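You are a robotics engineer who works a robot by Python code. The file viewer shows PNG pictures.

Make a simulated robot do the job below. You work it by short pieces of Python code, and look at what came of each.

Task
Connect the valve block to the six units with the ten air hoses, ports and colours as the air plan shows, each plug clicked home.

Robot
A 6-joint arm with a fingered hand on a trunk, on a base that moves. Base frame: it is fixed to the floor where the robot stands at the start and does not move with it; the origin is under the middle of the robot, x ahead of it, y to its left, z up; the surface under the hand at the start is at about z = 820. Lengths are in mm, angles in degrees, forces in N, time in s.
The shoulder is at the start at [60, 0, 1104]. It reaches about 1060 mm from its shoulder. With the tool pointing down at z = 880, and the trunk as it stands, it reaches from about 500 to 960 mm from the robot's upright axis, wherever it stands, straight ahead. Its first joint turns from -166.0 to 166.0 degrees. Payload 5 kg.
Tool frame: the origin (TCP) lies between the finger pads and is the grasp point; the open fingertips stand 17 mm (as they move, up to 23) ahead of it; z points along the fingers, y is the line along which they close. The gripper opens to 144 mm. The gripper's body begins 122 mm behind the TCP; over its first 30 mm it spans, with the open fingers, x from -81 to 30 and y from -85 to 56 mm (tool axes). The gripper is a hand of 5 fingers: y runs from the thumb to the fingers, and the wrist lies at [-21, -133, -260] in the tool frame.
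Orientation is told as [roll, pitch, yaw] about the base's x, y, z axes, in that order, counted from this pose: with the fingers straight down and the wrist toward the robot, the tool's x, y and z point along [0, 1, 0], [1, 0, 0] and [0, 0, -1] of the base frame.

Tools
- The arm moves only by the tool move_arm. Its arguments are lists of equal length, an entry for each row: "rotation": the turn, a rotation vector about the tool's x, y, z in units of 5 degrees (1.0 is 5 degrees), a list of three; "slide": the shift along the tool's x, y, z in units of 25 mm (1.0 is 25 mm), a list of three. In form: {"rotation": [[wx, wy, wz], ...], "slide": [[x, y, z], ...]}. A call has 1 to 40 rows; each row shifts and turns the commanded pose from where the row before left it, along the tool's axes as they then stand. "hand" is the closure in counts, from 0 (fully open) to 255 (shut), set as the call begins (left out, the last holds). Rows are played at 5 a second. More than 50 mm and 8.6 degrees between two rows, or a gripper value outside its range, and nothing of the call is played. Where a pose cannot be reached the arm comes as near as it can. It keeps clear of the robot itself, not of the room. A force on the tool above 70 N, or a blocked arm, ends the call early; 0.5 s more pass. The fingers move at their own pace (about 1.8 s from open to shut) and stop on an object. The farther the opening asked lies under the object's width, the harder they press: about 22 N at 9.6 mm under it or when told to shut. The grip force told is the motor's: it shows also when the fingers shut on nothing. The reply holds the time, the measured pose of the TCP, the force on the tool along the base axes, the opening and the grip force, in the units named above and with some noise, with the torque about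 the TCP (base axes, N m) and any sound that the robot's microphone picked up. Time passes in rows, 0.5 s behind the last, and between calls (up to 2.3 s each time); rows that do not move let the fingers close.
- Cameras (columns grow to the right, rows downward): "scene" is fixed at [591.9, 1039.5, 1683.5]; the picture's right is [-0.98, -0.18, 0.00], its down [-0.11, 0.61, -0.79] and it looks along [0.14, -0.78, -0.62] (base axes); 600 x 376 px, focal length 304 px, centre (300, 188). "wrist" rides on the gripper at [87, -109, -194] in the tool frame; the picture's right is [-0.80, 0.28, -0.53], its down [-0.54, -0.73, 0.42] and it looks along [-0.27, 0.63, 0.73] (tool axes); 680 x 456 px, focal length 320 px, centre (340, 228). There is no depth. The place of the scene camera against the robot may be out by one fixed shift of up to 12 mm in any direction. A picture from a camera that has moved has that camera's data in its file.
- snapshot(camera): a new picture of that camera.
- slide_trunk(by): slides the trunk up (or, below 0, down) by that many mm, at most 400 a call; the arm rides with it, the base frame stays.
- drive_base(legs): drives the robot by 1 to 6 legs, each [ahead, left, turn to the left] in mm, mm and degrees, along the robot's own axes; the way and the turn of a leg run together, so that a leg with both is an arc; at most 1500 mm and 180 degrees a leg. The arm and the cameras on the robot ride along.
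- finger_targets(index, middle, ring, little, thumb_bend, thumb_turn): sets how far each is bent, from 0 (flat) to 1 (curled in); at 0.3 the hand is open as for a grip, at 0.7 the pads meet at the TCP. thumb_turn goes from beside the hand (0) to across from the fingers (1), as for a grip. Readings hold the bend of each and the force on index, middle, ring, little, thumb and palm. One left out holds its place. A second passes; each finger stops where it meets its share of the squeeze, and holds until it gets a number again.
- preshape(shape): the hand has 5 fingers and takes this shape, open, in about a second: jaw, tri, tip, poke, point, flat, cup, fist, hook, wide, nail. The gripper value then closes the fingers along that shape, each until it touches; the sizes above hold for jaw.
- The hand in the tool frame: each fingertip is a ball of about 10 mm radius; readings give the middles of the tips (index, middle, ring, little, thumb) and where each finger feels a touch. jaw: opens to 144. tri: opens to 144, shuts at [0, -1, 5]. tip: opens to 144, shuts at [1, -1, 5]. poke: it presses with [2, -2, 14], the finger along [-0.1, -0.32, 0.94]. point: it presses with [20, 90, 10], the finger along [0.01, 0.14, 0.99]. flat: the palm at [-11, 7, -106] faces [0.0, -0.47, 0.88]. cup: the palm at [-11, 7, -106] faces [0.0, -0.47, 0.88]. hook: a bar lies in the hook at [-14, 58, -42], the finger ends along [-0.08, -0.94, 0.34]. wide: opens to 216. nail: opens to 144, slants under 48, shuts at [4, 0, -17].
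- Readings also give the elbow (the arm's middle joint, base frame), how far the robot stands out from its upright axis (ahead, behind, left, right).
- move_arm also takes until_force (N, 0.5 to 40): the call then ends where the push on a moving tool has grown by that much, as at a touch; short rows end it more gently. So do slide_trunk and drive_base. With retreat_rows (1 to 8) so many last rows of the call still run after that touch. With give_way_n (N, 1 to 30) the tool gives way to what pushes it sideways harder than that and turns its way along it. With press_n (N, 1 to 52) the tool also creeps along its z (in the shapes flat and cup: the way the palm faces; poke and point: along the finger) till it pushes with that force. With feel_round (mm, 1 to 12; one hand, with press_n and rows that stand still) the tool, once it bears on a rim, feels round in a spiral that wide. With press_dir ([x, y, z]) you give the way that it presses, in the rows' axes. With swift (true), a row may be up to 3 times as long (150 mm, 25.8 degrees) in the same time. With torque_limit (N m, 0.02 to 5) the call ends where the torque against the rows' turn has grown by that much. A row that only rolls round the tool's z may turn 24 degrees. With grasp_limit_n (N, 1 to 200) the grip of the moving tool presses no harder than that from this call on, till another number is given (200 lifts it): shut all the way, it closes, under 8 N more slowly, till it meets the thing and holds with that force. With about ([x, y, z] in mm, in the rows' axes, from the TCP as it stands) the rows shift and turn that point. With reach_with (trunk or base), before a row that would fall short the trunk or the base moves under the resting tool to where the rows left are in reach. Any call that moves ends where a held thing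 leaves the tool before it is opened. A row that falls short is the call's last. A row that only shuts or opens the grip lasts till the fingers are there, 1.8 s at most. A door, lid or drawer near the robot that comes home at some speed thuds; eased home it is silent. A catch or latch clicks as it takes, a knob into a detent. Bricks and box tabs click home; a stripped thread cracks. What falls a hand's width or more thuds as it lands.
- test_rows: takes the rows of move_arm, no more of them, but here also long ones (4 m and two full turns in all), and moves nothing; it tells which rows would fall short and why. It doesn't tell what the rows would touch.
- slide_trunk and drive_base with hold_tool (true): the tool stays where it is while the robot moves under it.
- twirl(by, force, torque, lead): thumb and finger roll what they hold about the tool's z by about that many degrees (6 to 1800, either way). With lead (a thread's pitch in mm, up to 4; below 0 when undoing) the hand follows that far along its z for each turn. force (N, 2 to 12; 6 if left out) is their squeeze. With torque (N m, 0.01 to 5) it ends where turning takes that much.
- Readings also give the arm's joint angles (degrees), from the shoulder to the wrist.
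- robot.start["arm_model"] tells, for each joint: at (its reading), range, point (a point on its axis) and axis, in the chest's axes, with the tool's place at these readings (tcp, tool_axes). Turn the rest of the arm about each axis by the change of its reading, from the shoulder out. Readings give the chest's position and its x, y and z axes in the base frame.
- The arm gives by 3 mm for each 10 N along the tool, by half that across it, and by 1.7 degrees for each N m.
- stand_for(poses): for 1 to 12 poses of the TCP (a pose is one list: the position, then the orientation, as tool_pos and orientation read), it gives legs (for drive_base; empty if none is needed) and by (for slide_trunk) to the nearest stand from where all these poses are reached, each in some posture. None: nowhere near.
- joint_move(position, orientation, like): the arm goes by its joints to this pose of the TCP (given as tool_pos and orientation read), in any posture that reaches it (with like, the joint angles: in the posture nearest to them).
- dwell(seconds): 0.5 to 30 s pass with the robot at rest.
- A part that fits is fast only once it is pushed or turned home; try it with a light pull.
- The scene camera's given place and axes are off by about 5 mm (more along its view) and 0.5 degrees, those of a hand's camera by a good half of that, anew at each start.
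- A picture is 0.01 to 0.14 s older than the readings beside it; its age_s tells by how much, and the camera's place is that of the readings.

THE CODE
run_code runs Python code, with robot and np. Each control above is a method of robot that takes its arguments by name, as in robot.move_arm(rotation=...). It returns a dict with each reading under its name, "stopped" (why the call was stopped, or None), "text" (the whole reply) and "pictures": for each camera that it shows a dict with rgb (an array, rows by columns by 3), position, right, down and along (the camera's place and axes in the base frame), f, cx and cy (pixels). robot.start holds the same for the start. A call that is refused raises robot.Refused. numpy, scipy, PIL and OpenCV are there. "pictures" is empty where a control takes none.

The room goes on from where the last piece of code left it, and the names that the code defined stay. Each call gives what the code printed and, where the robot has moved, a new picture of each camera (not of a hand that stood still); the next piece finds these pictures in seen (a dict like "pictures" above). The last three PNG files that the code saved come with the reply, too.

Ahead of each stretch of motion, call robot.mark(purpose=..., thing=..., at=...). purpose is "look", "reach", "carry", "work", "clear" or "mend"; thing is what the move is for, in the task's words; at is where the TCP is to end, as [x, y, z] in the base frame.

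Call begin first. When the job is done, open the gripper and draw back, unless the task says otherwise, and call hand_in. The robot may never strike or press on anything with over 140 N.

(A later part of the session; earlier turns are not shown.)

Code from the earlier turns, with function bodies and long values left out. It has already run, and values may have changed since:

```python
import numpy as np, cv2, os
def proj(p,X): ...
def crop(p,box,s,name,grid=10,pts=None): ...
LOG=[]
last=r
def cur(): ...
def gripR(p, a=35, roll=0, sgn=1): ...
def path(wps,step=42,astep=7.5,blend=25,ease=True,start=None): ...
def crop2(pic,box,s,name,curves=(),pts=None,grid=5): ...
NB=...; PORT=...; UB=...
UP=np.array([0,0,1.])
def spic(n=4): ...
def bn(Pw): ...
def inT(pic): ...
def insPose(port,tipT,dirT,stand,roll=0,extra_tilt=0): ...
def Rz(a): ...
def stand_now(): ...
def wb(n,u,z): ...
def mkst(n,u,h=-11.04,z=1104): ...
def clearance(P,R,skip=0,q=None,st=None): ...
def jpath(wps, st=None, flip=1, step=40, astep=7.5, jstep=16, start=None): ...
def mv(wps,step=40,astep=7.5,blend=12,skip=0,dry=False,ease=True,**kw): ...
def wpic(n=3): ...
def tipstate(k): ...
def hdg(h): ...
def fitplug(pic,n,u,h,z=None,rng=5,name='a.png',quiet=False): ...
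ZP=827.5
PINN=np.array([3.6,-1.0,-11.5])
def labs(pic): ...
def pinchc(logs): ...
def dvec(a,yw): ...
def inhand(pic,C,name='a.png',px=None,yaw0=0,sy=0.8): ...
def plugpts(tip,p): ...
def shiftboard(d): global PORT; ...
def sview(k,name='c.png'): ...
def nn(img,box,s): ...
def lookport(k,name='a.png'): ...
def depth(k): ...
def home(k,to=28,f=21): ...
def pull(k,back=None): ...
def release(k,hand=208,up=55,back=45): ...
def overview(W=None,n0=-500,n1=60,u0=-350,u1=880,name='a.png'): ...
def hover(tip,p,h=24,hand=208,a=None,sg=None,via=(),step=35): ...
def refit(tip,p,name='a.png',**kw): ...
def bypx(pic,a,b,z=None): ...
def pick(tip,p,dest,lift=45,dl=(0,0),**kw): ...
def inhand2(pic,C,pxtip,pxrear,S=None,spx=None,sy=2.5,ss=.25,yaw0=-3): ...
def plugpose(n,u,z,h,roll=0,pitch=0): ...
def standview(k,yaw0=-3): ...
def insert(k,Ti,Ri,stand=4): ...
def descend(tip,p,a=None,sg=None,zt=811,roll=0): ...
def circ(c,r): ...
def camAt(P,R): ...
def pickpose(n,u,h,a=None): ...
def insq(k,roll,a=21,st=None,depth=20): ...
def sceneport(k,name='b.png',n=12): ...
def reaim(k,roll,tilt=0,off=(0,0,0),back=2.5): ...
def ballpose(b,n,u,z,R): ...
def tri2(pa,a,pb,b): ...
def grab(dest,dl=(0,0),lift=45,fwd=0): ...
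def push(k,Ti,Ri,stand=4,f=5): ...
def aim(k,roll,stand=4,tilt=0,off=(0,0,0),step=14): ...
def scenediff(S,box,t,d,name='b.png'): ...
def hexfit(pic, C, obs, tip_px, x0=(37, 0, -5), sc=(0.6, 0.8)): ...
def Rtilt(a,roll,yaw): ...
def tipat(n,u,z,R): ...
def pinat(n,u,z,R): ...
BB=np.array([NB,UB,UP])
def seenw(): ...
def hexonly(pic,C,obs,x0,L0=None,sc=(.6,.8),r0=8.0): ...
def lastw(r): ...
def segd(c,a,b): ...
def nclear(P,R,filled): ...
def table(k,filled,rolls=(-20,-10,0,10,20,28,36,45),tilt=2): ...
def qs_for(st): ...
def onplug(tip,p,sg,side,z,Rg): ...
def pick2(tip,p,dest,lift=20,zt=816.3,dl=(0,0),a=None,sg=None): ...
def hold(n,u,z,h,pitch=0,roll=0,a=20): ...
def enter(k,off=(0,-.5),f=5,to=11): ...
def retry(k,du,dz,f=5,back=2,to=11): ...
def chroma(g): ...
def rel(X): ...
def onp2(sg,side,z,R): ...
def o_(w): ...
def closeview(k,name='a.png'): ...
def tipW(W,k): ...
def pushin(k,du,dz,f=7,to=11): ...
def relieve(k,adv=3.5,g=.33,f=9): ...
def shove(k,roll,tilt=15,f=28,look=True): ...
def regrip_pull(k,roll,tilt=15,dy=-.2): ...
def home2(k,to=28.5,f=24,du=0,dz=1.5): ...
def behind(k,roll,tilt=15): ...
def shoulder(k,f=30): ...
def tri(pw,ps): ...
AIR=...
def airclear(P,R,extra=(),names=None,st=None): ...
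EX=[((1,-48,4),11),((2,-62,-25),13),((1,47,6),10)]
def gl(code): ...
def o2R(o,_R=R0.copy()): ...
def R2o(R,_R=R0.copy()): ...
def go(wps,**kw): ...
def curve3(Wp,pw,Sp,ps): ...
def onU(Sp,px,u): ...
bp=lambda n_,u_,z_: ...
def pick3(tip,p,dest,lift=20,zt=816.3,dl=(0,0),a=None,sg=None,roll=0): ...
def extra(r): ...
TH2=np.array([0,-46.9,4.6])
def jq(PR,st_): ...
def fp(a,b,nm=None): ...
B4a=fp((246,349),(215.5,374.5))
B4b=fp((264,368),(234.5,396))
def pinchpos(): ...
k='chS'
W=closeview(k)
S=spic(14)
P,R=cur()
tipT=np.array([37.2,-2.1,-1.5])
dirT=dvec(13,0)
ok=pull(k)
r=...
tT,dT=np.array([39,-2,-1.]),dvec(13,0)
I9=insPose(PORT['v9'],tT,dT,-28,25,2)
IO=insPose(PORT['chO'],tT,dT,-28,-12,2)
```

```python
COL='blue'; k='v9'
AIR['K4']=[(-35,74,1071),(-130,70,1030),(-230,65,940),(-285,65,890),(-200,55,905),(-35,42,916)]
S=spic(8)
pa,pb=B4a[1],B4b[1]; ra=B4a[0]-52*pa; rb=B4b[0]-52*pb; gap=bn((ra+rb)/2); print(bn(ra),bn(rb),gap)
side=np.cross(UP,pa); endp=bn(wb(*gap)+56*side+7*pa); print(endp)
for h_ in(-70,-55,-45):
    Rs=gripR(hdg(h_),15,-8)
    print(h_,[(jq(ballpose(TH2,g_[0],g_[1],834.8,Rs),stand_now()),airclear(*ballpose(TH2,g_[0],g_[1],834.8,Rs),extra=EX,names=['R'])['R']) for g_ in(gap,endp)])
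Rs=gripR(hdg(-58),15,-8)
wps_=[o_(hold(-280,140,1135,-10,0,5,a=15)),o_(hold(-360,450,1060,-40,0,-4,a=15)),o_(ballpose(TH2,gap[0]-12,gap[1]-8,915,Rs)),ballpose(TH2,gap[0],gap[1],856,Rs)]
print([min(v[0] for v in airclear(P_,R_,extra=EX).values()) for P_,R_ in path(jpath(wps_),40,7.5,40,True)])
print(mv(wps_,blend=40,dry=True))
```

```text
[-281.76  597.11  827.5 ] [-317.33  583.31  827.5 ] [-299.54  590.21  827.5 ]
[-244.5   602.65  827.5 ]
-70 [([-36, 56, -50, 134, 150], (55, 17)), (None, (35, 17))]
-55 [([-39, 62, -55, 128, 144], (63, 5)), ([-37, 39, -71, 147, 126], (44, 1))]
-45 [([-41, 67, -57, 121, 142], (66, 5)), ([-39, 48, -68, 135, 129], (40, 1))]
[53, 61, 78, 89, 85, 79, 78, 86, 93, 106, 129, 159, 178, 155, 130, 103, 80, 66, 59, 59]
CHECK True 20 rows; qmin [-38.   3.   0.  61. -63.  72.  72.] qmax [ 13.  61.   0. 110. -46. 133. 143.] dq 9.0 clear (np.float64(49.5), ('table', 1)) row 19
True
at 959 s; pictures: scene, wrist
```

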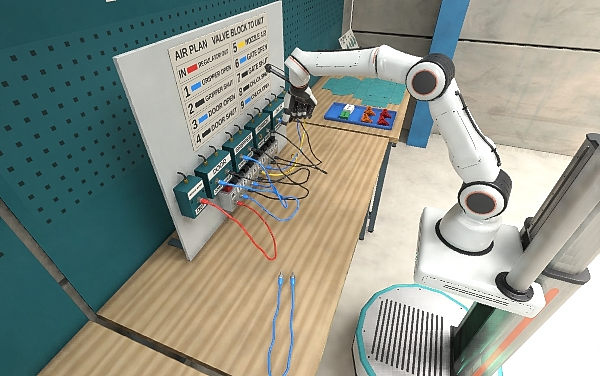

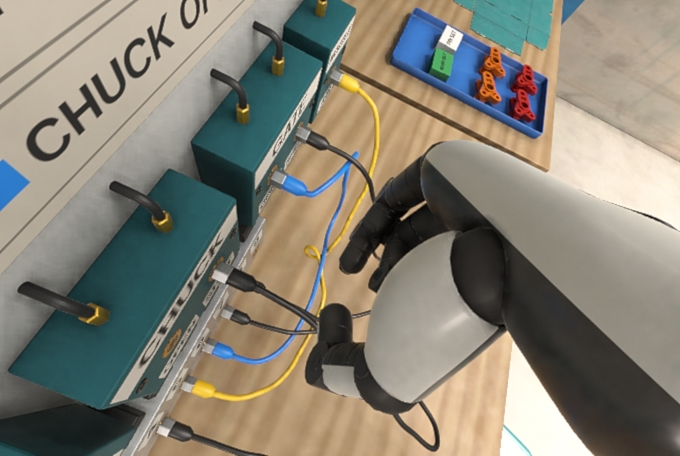

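```python
Rs=gripR(hdg(-52),15,-8)
wps_=[o_(hold(-280,140,1135,-10,0,5,a=15)),o_(hold(-360,450,1060,-38,0,-4,a=15)),o_(ballpose(TH2,gap[0]-12,gap[1]-8,915,Rs)),ballpose(TH2,gap[0],gap[1],857,Rs)]
robot.mark(purpose='reach',thing='blue hose plugs, to part them',at=ballpose(TH2,gap[0],gap[1],834.8,Rs)[0].round().tolist())
r=mv(wps_,blend=40,hand=125,still=1,quiet=True); P,R=cur(); print(bn(P+R@np.array(r['fingertips'][4])),bn(P+R@np.array(r['fingertips'][0])),r['force'])
W=wpic(2); B4a=fitplug(W,-272.6,572.5,-70,rng=2.5,name=None); B4b=fitplug(W,-308.4,558.6,-70.6,rng=2.5,name=None)
crop2(W,(220,230,400,440),5,'a.png',plugpts(*B4a)+plugpts(*B4b),pts=[proj(W,wb(gap[0],gap[1],834.5))],grid=10)
```

```text
CHECK True 20 rows; qmin [-39.   3.   0.  64. -64.  72.  72.] qmax [ 13.  59.   0. 110. -46. 130. 142.] dq 9.0 clear (np.float64(50.5), ('table', 1)) row 19
[-296.43  591.22  857.09] [-370.37  532.24  868.23] [0.4, -0.1, -1.2]
plug middle n,u,heading [-271.3  572.4  -73.6] score 13.09
plug middle n,u,heading [-308.7  558.6  -67.3] score 12.25
at 964 s; pictures: scene, wrist, a.png
```

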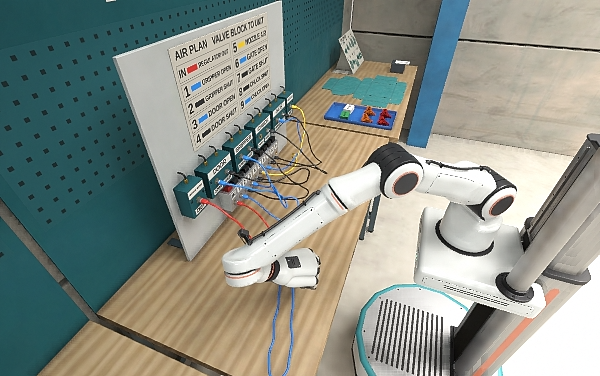

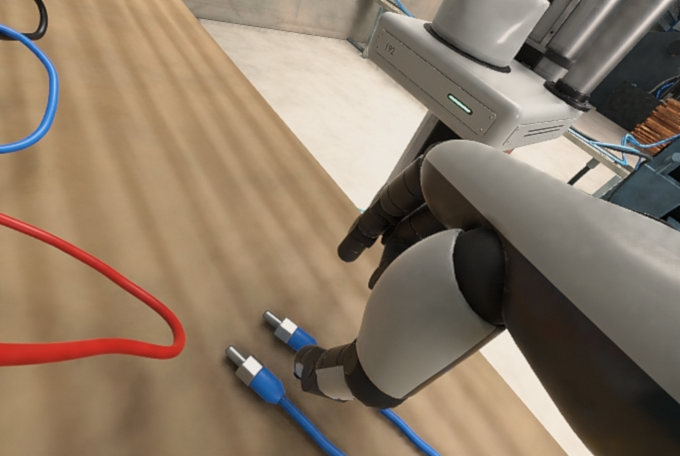

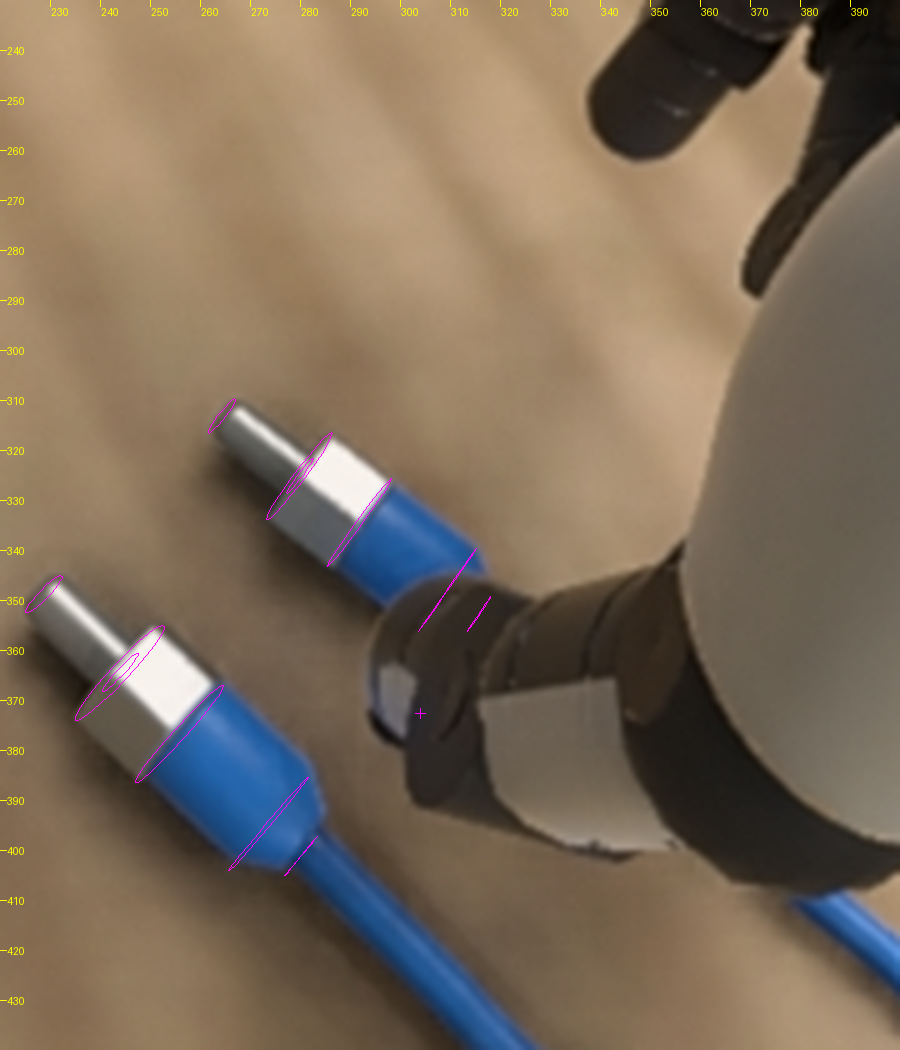

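```python
THc=np.array(last['fingertips'][4]); g0=wb(gap[0]+.5,gap[1]-1,834.5); bpz=lambda X:(X-Rs@THc,Rs)
sw=[bpz(g0+6*side+8*pa),bpz(g0+45*side+9*pa)]
print(mv([bpz(g0)]+sw,step=12,blend=3,dry=True))
robot.mark(purpose='work',thing='rear blue plug, slide it aside',at=sw[-1][0].round().tolist())
r=go([bpz(g0)],step=6,blend=0,ease=False,until_force=4,quiet=True); P,R=cur(); print(bn(P+R@THc),r['force'],r['finger forces'])
r=mv(sw,step=12,blend=3,quiet=True); P,R=cur(); print(bn(P+R@THc),r['force'],r['finger forces'])
p=hdg(-69); tip=wb(-308.6,558.6,ZP)+26*p; Rg=gripR(p,20); T=tip-36.5*p-Rg@PINN
robot.mark(purpose='reach',thing='blue hose plug',at=T.round().tolist())
r=mv([(P-6*side+16*UP,R),(T+[0,0,36],Rg),(T+[0,0,24],Rg)],step=12,astep=5,blend=6,hand=208,still=1,quiet=True)
W,tip,p=refit(tip,p); print(r['force'])
```

```text
CHECK True 7 rows; qmin [-39.  60.   0.  49. -65. 125. 133.] qmax [-37.  69.   0.  64. -56. 137. 143.] dq 5.0 clear (np.float64(27.7), ('table', 1)) row 2
True
[-300.26  590.81  835.37] [0.2, -0.1, -0.2] [0.0, 0.1, 0.1, 0.0, 0.0, 0.0]
CHECK True 6 rows; qmin [-39.  61.   0.  49. -65. 125. 133.] qmax [-37.  69.   0.  64. -55. 137. 143.] dq 4.0 clear (np.float64(27.7), ('table', 1)) row 1
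[-254.5   594.44  835.03] [-1.1, -0.7, 0.6] [0.0, 0.0, 0.0, 0.0, 0.4, 0.0]
CHECK True 7 rows; qmin [-37.  63.   0.  51. -65. 122. 133.] qmax [-37.  68.   0.  59. -48. 137. 161.] dq 7.0 clear (np.float64(24.3), ('table', 1)) row 6
plug middle n,u,heading [-310.4  560.5  -64.7] score 11.24
[1.0, -0.7, -0.6]
at 969 s; pictures: scene, wrist, a.png
```

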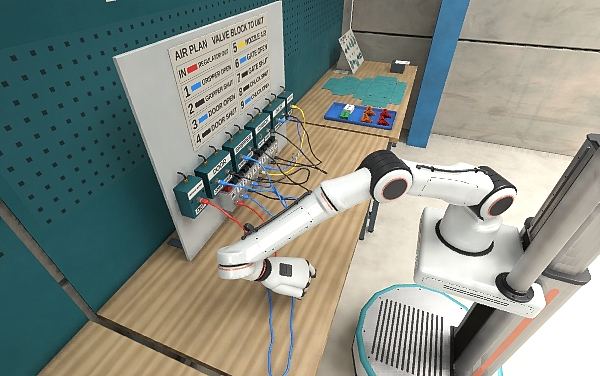

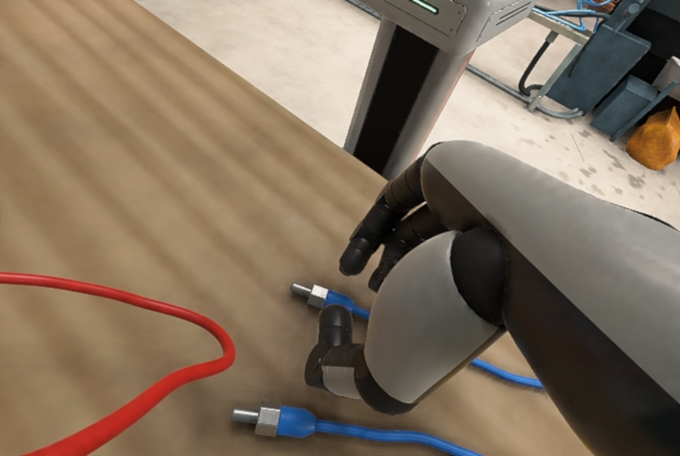

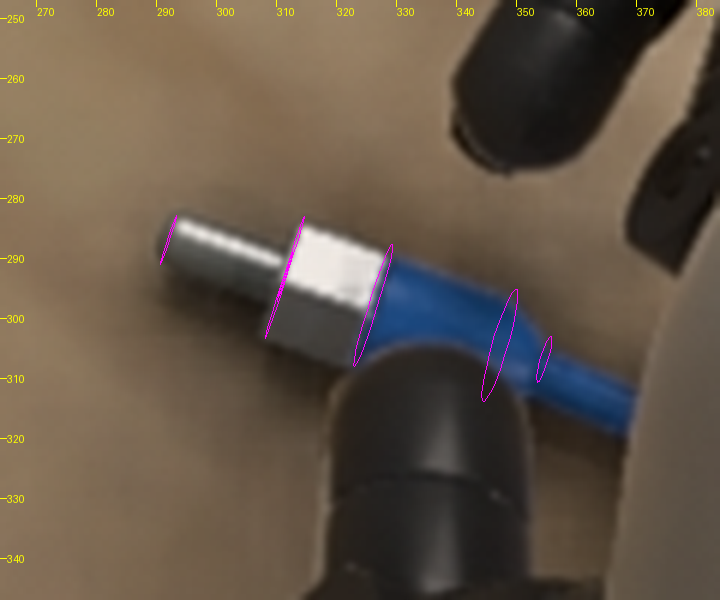

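```python
p=hdg(-67.5); tip=wb(-310.2,560.5,ZP)+26*p
r=pick3(tip,p,'v9',lift=24,zt=816.5,dl=(-4,-8),a=20,sg=37)
if r: W=wpic(2); t_,d_=inhand(W,pinchc(LOG[-1:]),yaw0=0)
```

```text
down [-1.24 -1.37 -1.2 ] [-0.3, 0.8, -0.5] [0.0, 0.1, 0.0, 0.0, 0.1, 0.0]
shut 818.2 8.0 [2.6, 0.1, 0.1, 0.0, 2.7, 0.0] [[4.1, 6.2, -10.0], None, None, None, [3.9, -9.3, -10.8]]
up 5.8 [10.0, 0.0, 0.0, 0.0, 9.6, 0.0] [[2.6, 4.8, -9.6], None, None, None, [1.9, -8.8, -10.2]]
in hand: tip [40.6 -1.9 -2.5] station,angle,yaw,dy,dz [39.1 10.9  0.   0.   0. ] C [ 2.2 -2.  -9.9] score 10.69 px [289.4 270.2] [354.3 301.8]
at 973 s; pictures: scene, wrist, a.png
```

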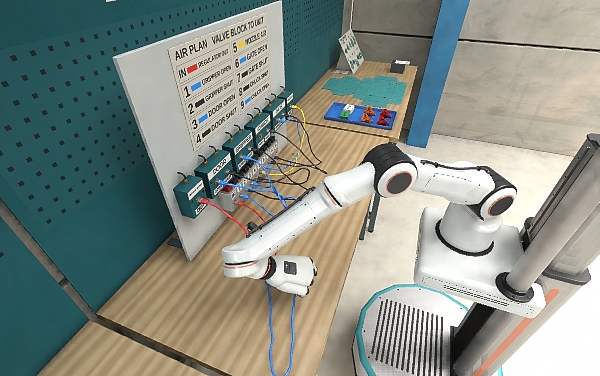

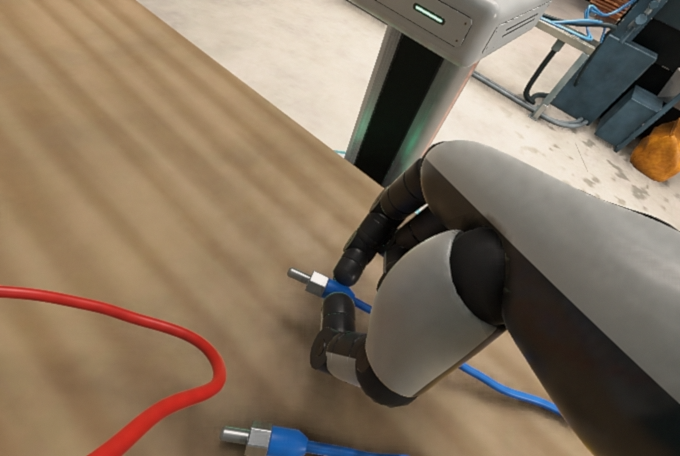

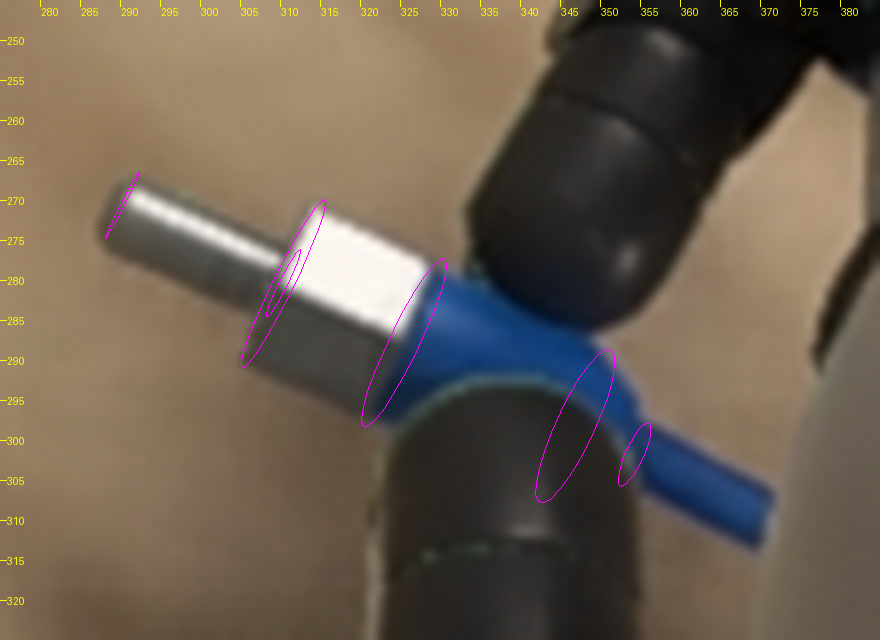

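```python
tipT,dirT=t_,d_
wps_=[o_(hold(-345,545,950,-58,14,0,a=16)),o_(hold(-345,520,1140,-35,26,0,a=14)),o_(hold(-325,470,1300,-15,26,0,a=14))]
for P_,R_ in path(jpath(wps_),34,7.5,40,True): print(bn(P_).round(0),jq((P_,R_),stand_now()))
if mv(wps_,step=34,blend=40,dry=True):
    r=mv(wps_,step=34,blend=40,quiet=True); print(r['force'],r['finger forces'],r['touch'],r['grip_width'])
```

```text
[-325.  559.  860.] [-38, 66, -49, 120, 162]
[-333.  552.  891.] [-40, 70, -53, 121, 162]
[-339.  547.  923.] [-41, 74, -58, 123, 161]
[-343.  541.  955.] [-43, 77, -62, 124, 159]
[-345.  536.  988.] [-44, 81, -66, 125, 157]
[-344.  532. 1021.] [-45, 83, -70, 126, 154]
[-344.  527. 1053.] [-47, 86, -74, 128, 151]
[-343.  523. 1086.] [-48, 88, -78, 129, 148]
[-342.  517. 1118.] [-48, 90, -82, 130, 144]
[-340.  509. 1150.] [-49, 91, -85, 130, 140]
[-336.  501. 1182.] [-48, 93, -88, 130, 135]
[-332.  491. 1213.] [-48, 94, -89, 129, 131]
[-328.  482. 1244.] [-47, 94, -91, 128, 126]
[-324.  472. 1276.] [-47, 94, -93, 127, 121]
[-322.  468. 1290.] [-46, 94, -94, 127, 118]
CHECK True 15 rows; qmin [-49.   4.   0.  66. -94. 120. 118.] qmax [-38.  58.   0.  94. -49. 130. 162.] dq 5.0 clear (np.float64(44.6), ('table', 1)) row 0
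CHECK True 15 rows; qmin [-49.   4.   0.  66. -94. 120. 118.] qmax [-38.  58.   0.  94. -49. 130. 162.] dq 5.0 clear (np.float64(44.6), ('table', 1)) row 0
[-0.6, 0.1, -0.6] [17.1, 0.0, 0.0, 0.0, 17.8, 0.0] [[3.7, 4.5, -8.8], None, None, None, [4.2, -8.7, -8.9]] 4.4
at 977 s; pictures: scene, wrist
```

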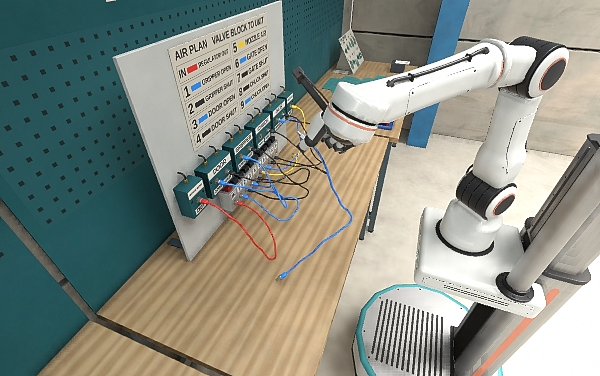

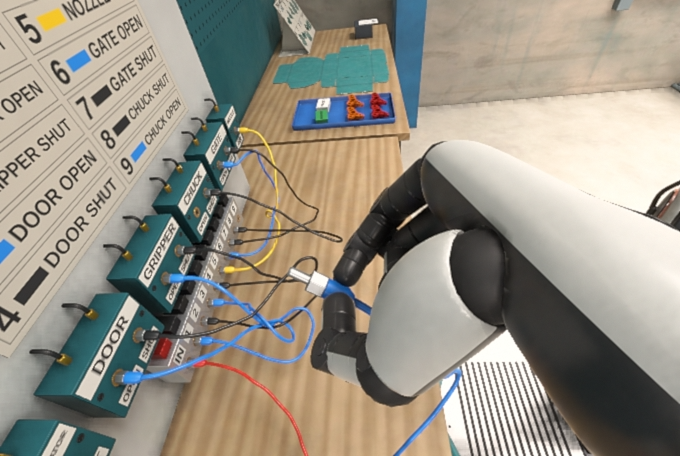

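```python
print(tri2(seenw(),(342,240),seen['scene'],(328,174)),tri2(seenw(),(318,213),seen['scene'],(320,163)))
roll=25
Ti,Ri=insPose(PORT[k]+22*UP,tipT,dirT,40,roll,3)
wps_=[o_(hold(-335,260,1235,-10,22,3,a=14)),o_(hold(-335,45,1095,-4,14,10,a=14)),o_(hold(-235,5,1015,0,5,20,a=13)),(Ti,Ri,'o')]
print([min(v[0] for v in airclear(P_,R_).values()) for P_,R_ in path(jpath(wps_),32,6,40,True)])
if mv(wps_,step=32,astep=6,blend=40,dry=True):
    r=mv(wps_,step=32,astep=6,blend=40,still=1,quiet=True); print(r['force'],r['finger forces'],r['touch'],r['grip_width'])
    out=standview(k,yaw0=0)
```

```text
(array([-295.,  175., 1014.]), np.float64(4.3)) (array([-230.,   61.,  979.]), np.float64(1.4))
[333, 317, 296, 277, 258, 241, 226, 212, 196, 183, 173, 168, 164, 166, 168, 163, 138, 111, 86, 64, 41, 22, 19, 8, -4, -8]
CHECK True 26 rows; qmin [-45. -19.   0.  62. -93.  36.  61.] qmax [ 28.  51.   0. 128. -24. 125. 121.] dq 9.0 clear (np.float64(42.7), ('units', 17)) row 25
CHECK True 26 rows; qmin [-45. -19.   0.  62. -93.  36.  61.] qmax [ 28.  51.   0. 128. -24. 125. 121.] dq 9.0 clear (np.float64(42.7), ('units', 17)) row 25
[-1.0, 0.1, 0.2] [10.8, 0.0, 0.0, 0.0, 11.0, 0.0] [[3.5, 4.8, -9.6], None, None, None, [3.9, -9.2, -9.0]] 4.4
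    v9 [0.2 0.2] 0.82
board offset [-0.2  0.1 -0. ]
in hand: tip [40.8 -2.2 -1.1] station,angle,yaw,dy,dz [38.  12.5 -0.   0.  -0.1] C [ 3.7 -2.2 -9.3] score 11.73 px [288.2 270.9] [353.7 301.7]
scene box (271, 142, 301, 158) x25; model tip at [319. 214.]
at 984 s; pictures: scene, wrist, a.png, b.png
```

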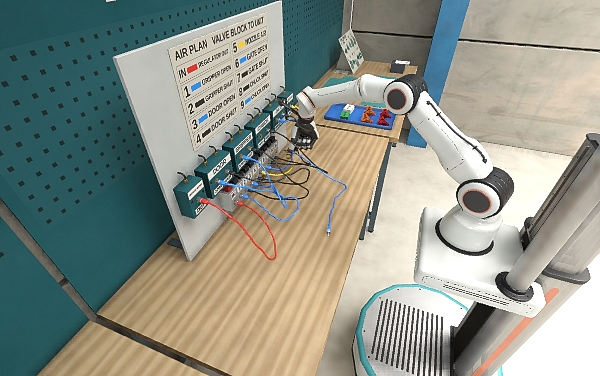

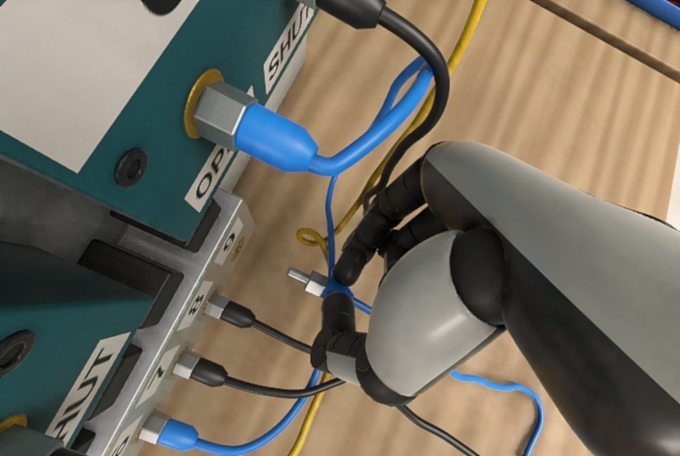

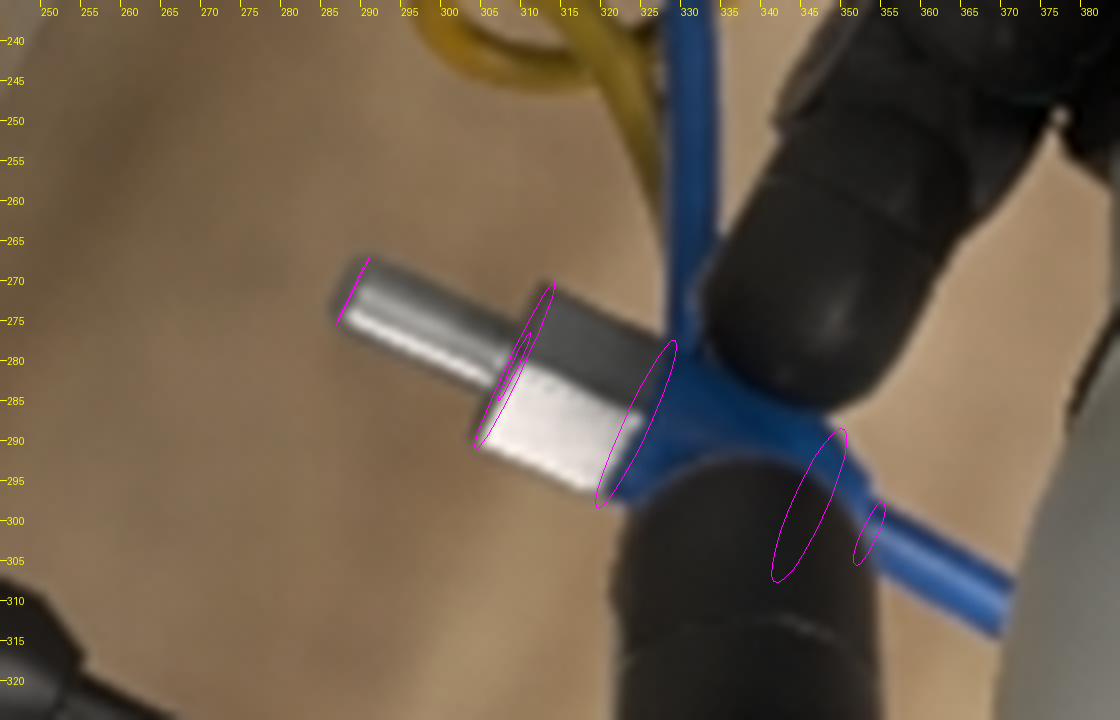

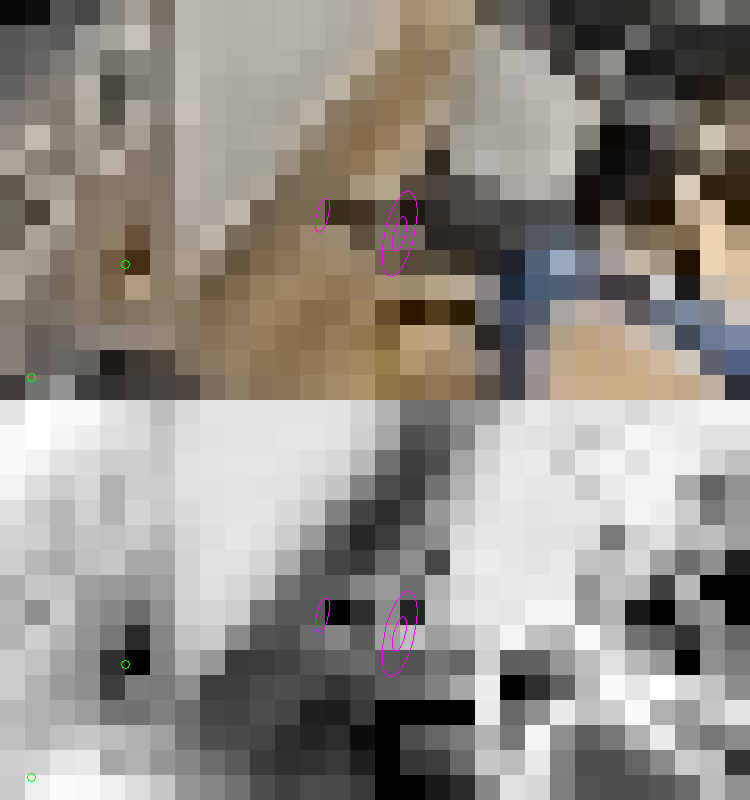

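```python
tipT=np.array([40.9,-2.1,-1.3]); dirT=dvec(12.3,0)
Ti,Ri=insPose(PORT[k]-0.2*UP,tipT,dirT,5,roll,3)
print(clearance(Ti+24*NB,Ri,2),nclear(Ti+24*NB,Ri,['v8','gaO','gaS','chS']),jq((Ti+32*NB,Ri),stand_now()))
robot.mark(purpose='work',thing='blue hose plug into port 9',at=(Ti+22*NB).round().tolist())
r=go([(Ti-7*NB+18*UP,Ri),(Ti,Ri)],step=12,blend=8,still=2,quiet=True); tipstate(k); print(r['finger forces'],r['touch'],r['grip_width'])
W=closeview(k); print(tipW(W,k))
S=spic(12); P,R=cur(); crop(S,(266,143,296,161),30,'b.png',grid=5,pts=[proj(S,P+R@tipT),proj(S,P+R@(tipT-16*dirT)),proj(S,PORT['v8']),proj(S,PORT['v9'])])
```

```text
(np.float64(7.5), ('units', 17)) ((9, 'v8', 3), (-18, 'gaO', 16)) [22, 39, -28, 70, 60]
   tip [-3.8  0.7  0.9] F [-1.6  0.2  0.9]
[12.9, 0.0, 0.1, 0.0, 13.0, 0.1] [[4.7, 4.6, -10.4], None, None, None, [2.1, -8.2, -10.0]] 3.0
[-4.67  1.09  1.22]
at 986 s; pictures: scene, wrist, a.png, b.png
```

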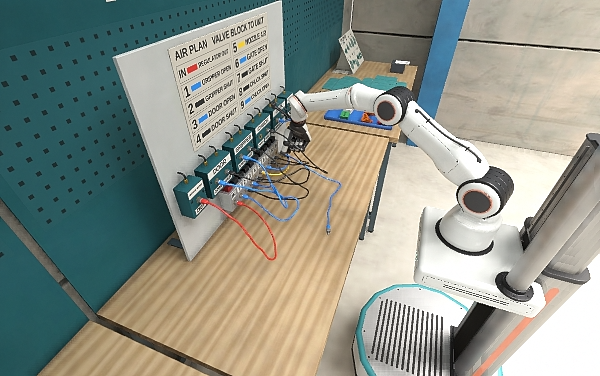

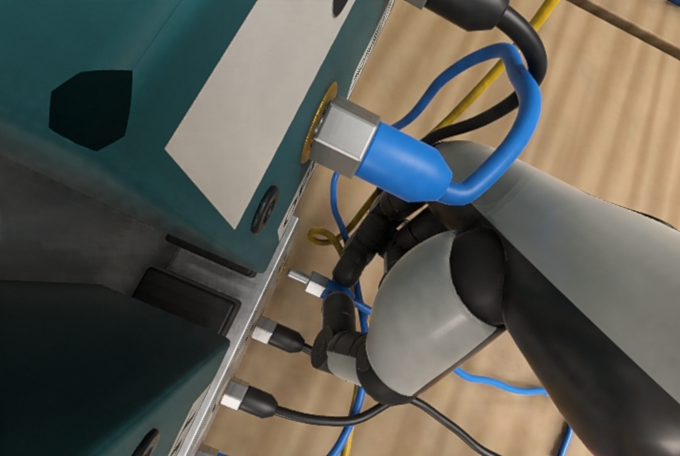

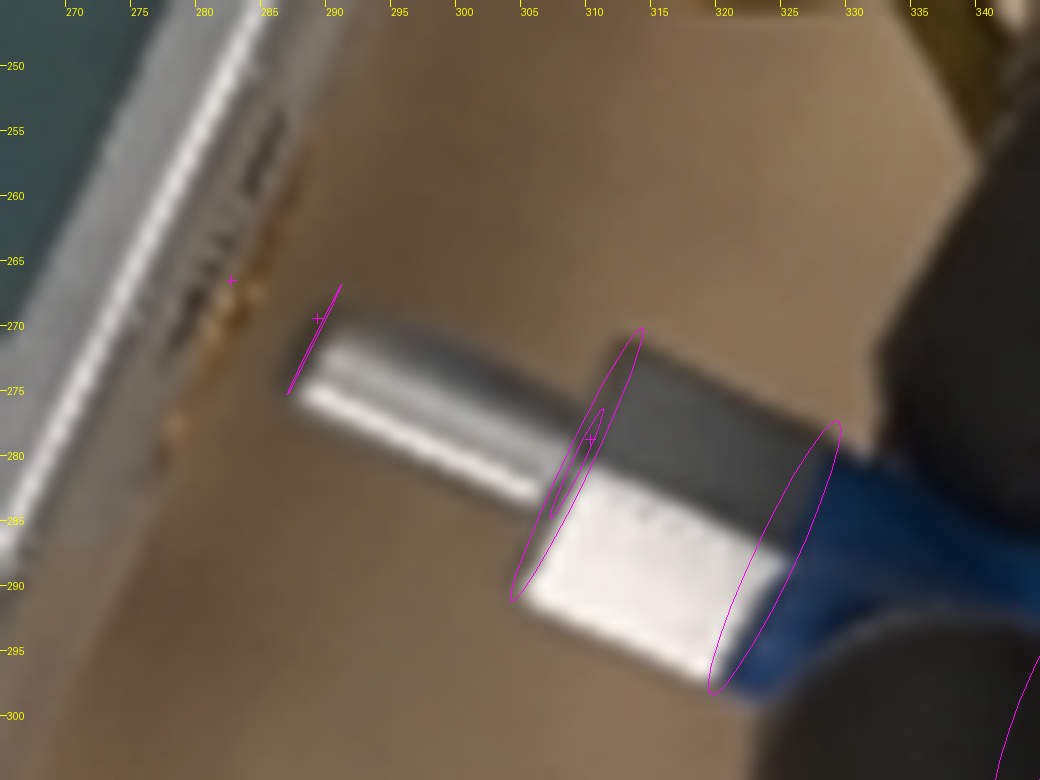

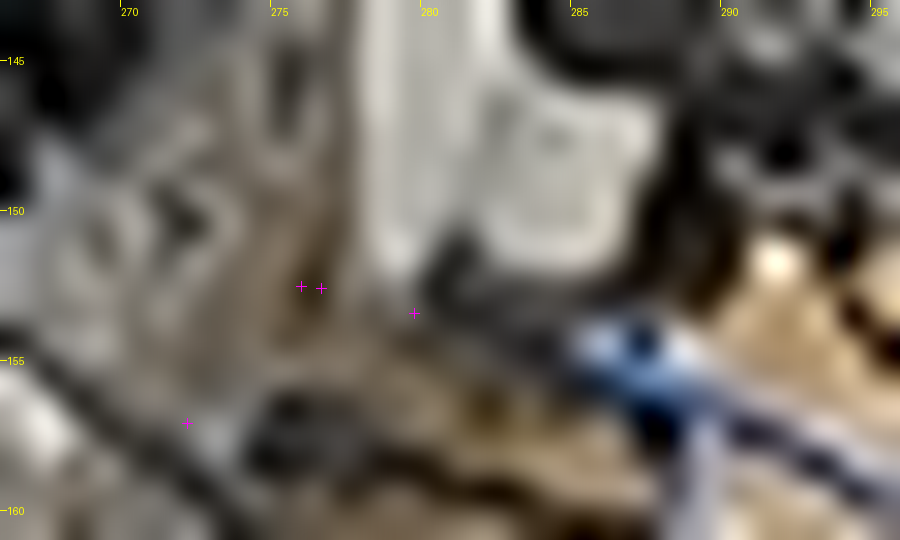

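```python
ok=pushin(k,-1.2,-1.0); print(ok,last['finger forces'],last['touch'],last['grip_width'],last['wrist_torque'])
W=closeview(k)
```

```text
>> stopped in row 7: the force on the tool changed by as much as was asked; the commanded pose now lies on the row's line, as far along as the tool got
   tip [ 5.7 -3.7 -2.5] F [-2.1 -1.5 -1.7]
True [25.2, 0.0, 0.0, 0.1, 21.1, 0.0] [[10.5, 4.7, -7.0], None, None, None, [6.9, -7.9, -7.6]] 1.3 [-0.12, 0.0, -0.25]
at 988 s; pictures: scene, wrist, a.png
```

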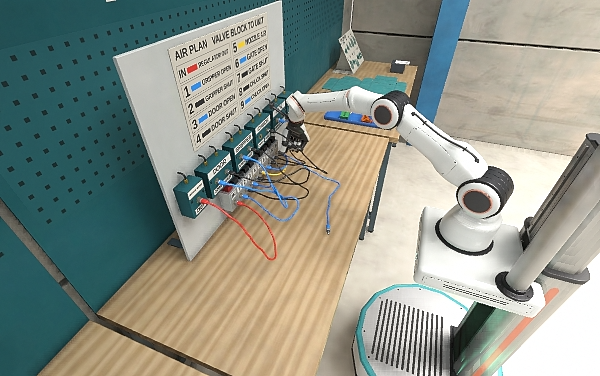

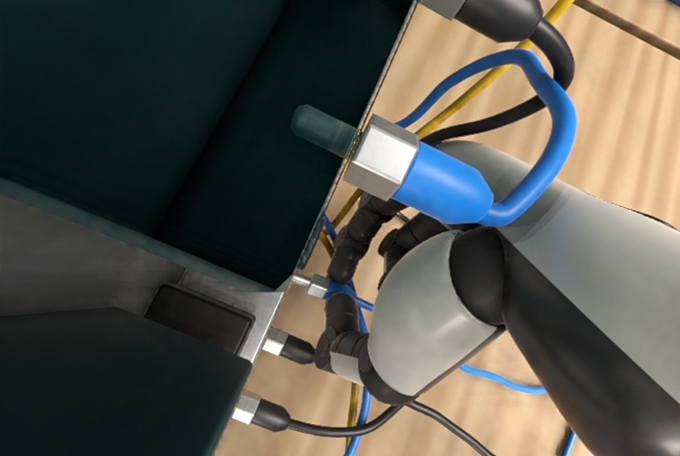

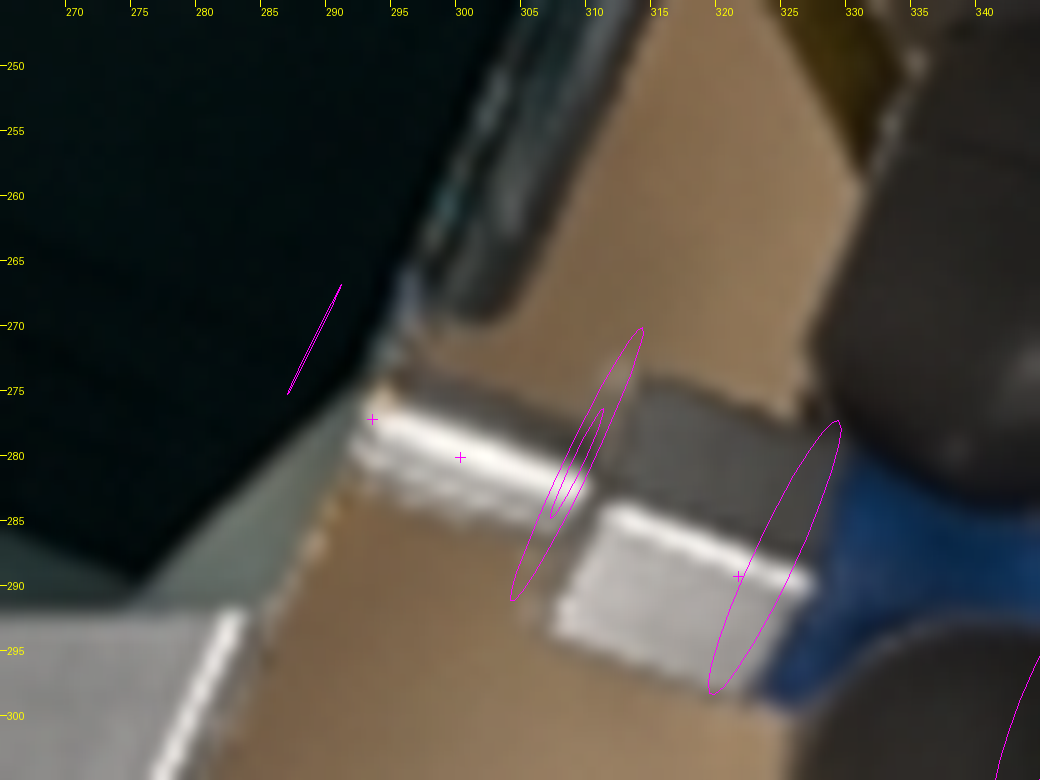

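```python
print(pinchpos(),last['fingertips'][0],last['fingertips'][4])
P,R=cur()
r=go([(P+3.0*UB+3.2*UP+0.8*NB,R)],step=1.6,blend=0,ease=False,still=2,quiet=True); tipstate(k); print(pinchpos(),r['finger forces'],r['touch'],r['grip_width'],r['wrist_torque'])
W=closeview(k)
```

```text
[-26.9  -2.6  -5. ] [8.8, 12.5, -13.6] [0.7, -14.3, -17.1]
   tip [ 4.1  0.5 -0.8] F [-3.7 -5.5 -4.7]
[-30.1   1.   -4.6] [28.1, 0.0, 0.0, 0.1, 21.0, 0.1] [[12.1, 6.2, -5.7], None, None, None, [1.7, -7.5, -7.8]] 0.9 [-0.02, 0.11, -0.36]
at 989 s; pictures: scene, wrist, a.png
```

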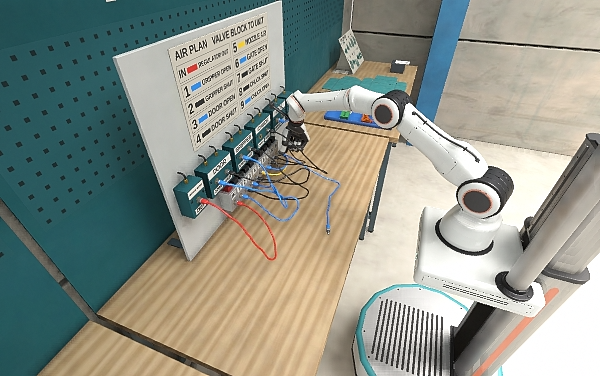

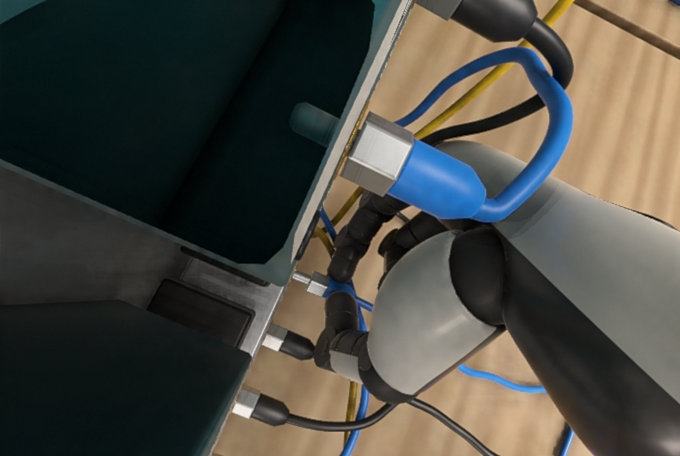

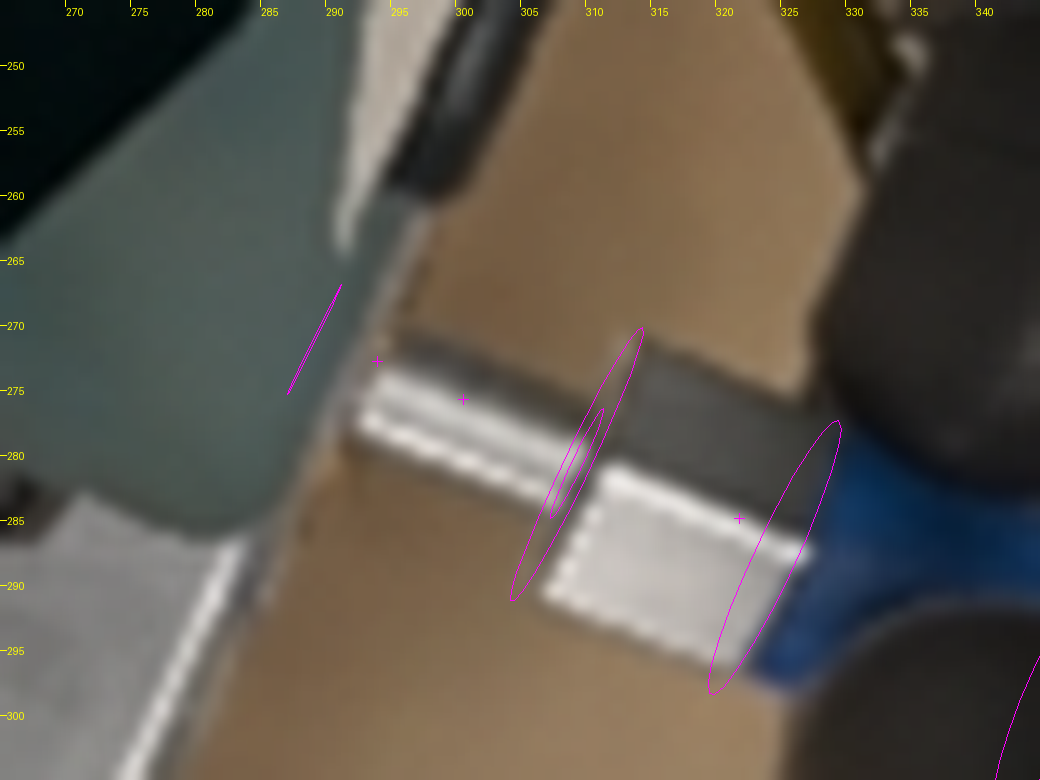

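```python
P,R=cur(); Cw=PORT[k]-31*NB+0.8*UB-1*UP; C=R.T@(Cw-P); R2=Rz(-5)@R
print(clearance(Cw+15*NB-R2@C,R2,2),nclear(Cw+15*NB-R2@C,R2,['v8','gaO']),jq((Cw+25*NB-R2@C,R2),stand_now()))
r=go([(Cw-0.6*UB-0.5*UP+0.8*NB-R2@C,R2)],step=1.6,astep=2.5,blend=0,ease=False,quiet=True); print(BB@np.array(r['force']),r['wrist_torque'])
P,R=cur(); dirT=R.T@NB; tipT=C+34.5*dirT
r=go([(P+9*NB,R)],step=1.8,blend=0,ease=False,until_force=9,quiet=True); tipstate(k); print(pinchpos(),r['finger forces'],r['touch'],r['grip_width'],r['wrist_torque'])
W=wpic(1); crop2(inT(W),(270,235,390,365),7,'a.png',pts=[proj(W,PORT[kk]-s_*NB) for s_ in (0,12,35) for kk in('v9','v8')],grid=10)
```

```text
(np.float64(6.0), ('block', 3)) ((8, 'v8', 3), (-16, 'gaO', 15)) [21, 38, -30, 72, 66]
[-5.44 -1.35 -4.2 ] [-0.05, 0.07, -0.18]
   >> stopped in row 5: the force on the tool changed by as much as was asked; the commanded pose now lies on the row's line, as far along as the tool got
   tip [10.4  0.   0.7] F [-3.8 -1.3 -0.7]
[-23.5   0.1  -2.1] [25.1, 0.1, 0.0, 0.1, 24.3, 0.0] [[9.9, 6.1, -7.0], None, None, None, [3.8, -7.6, -8.0]] 0.9 [-0.02, 0.0, -0.16]
at 991 s; pictures: scene, wrist, a.png
```

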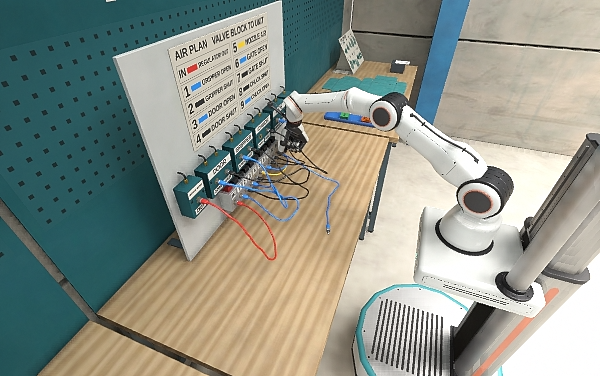

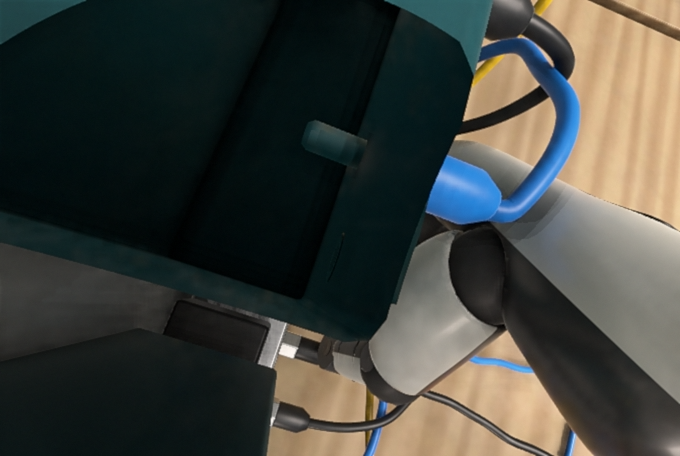

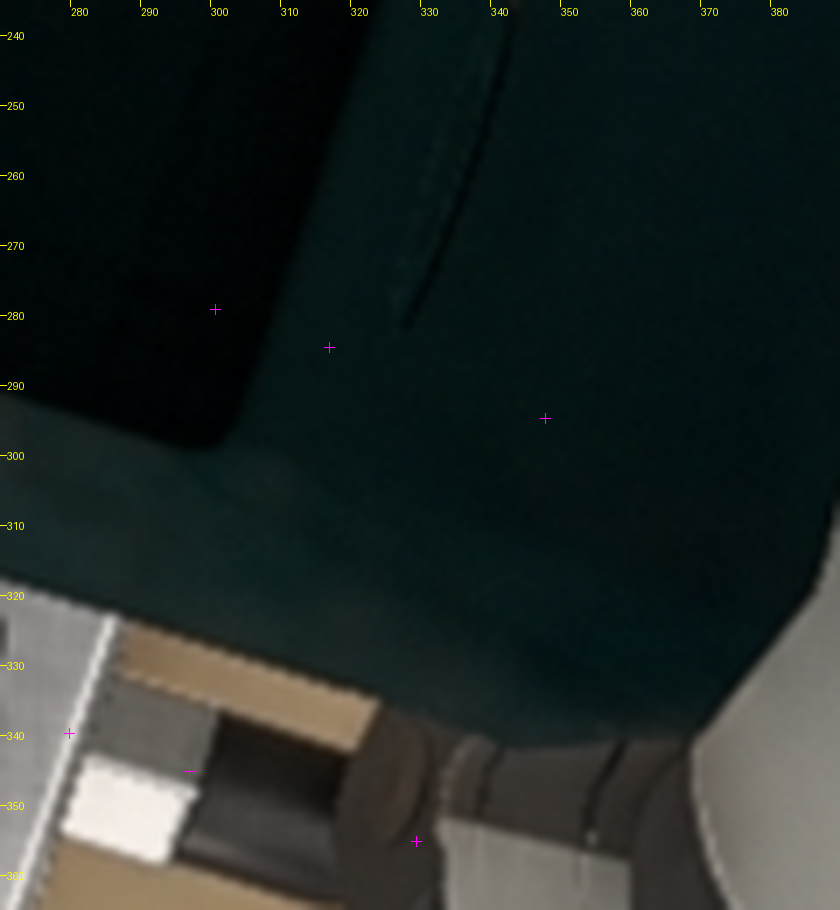

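```python
s=home2(k,to=27.5,f=22,dz=0.5); print('snap',s,pinchpos(),last['grip_width'],last['wrist_torque'])
```

```text
>> stopped in row 7: the force on the tool changed by as much as was asked; the commanded pose now lies on the row's line, as far along as the tool got
   tip [20.1 -1.1  1.1] F [-8.2 -0.9  0. ]
[25.5, 0.1, 0.0, 0.0, 26.3, 0.1] [[11.3, 5.2, -6.9], None, None, None, [0.4, -6.6, -10.0]]
snap False [-15.   -0.8  -1.3] 0.9 [-0.09, -0.1, -0.33]
at 993 s; pictures: scene, wrist
```

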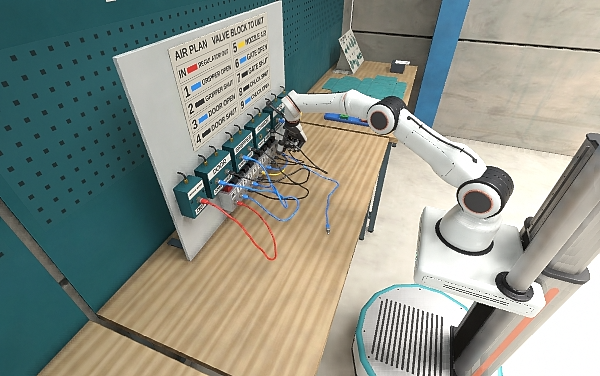

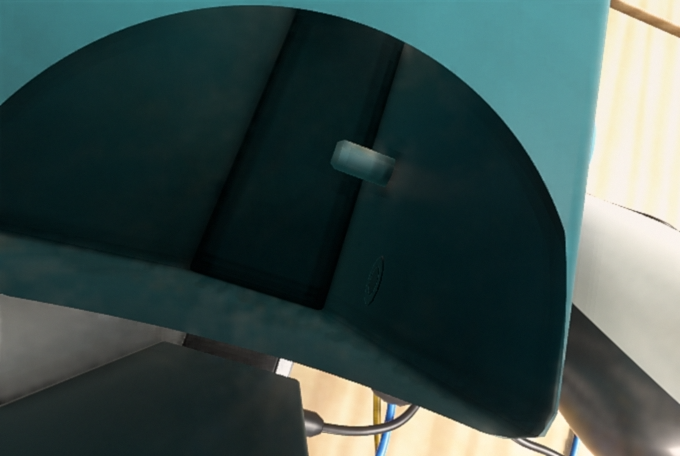

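```python
W=behind(k,25,16)
crop2(inT(W),(265,240,385,365),7,'a.png',pts=[proj(W,PORT[kk]-s_*NB) for s_ in (0,12,35) for kk in('v9','v8')],grid=10)
```

```text
20.0 [0.0, 0.0, 0.0, 0.0, 0.1, 0.0] [-2.15  0.6   1.  ]
22.9 [0.0, 0.1, 0.0, 0.1, 0.0, 0.0] [-1.24 -0.95  0.4 ] [3.4, 21.3, -15.9]
at 996 s; pictures: scene, wrist, a.png
```

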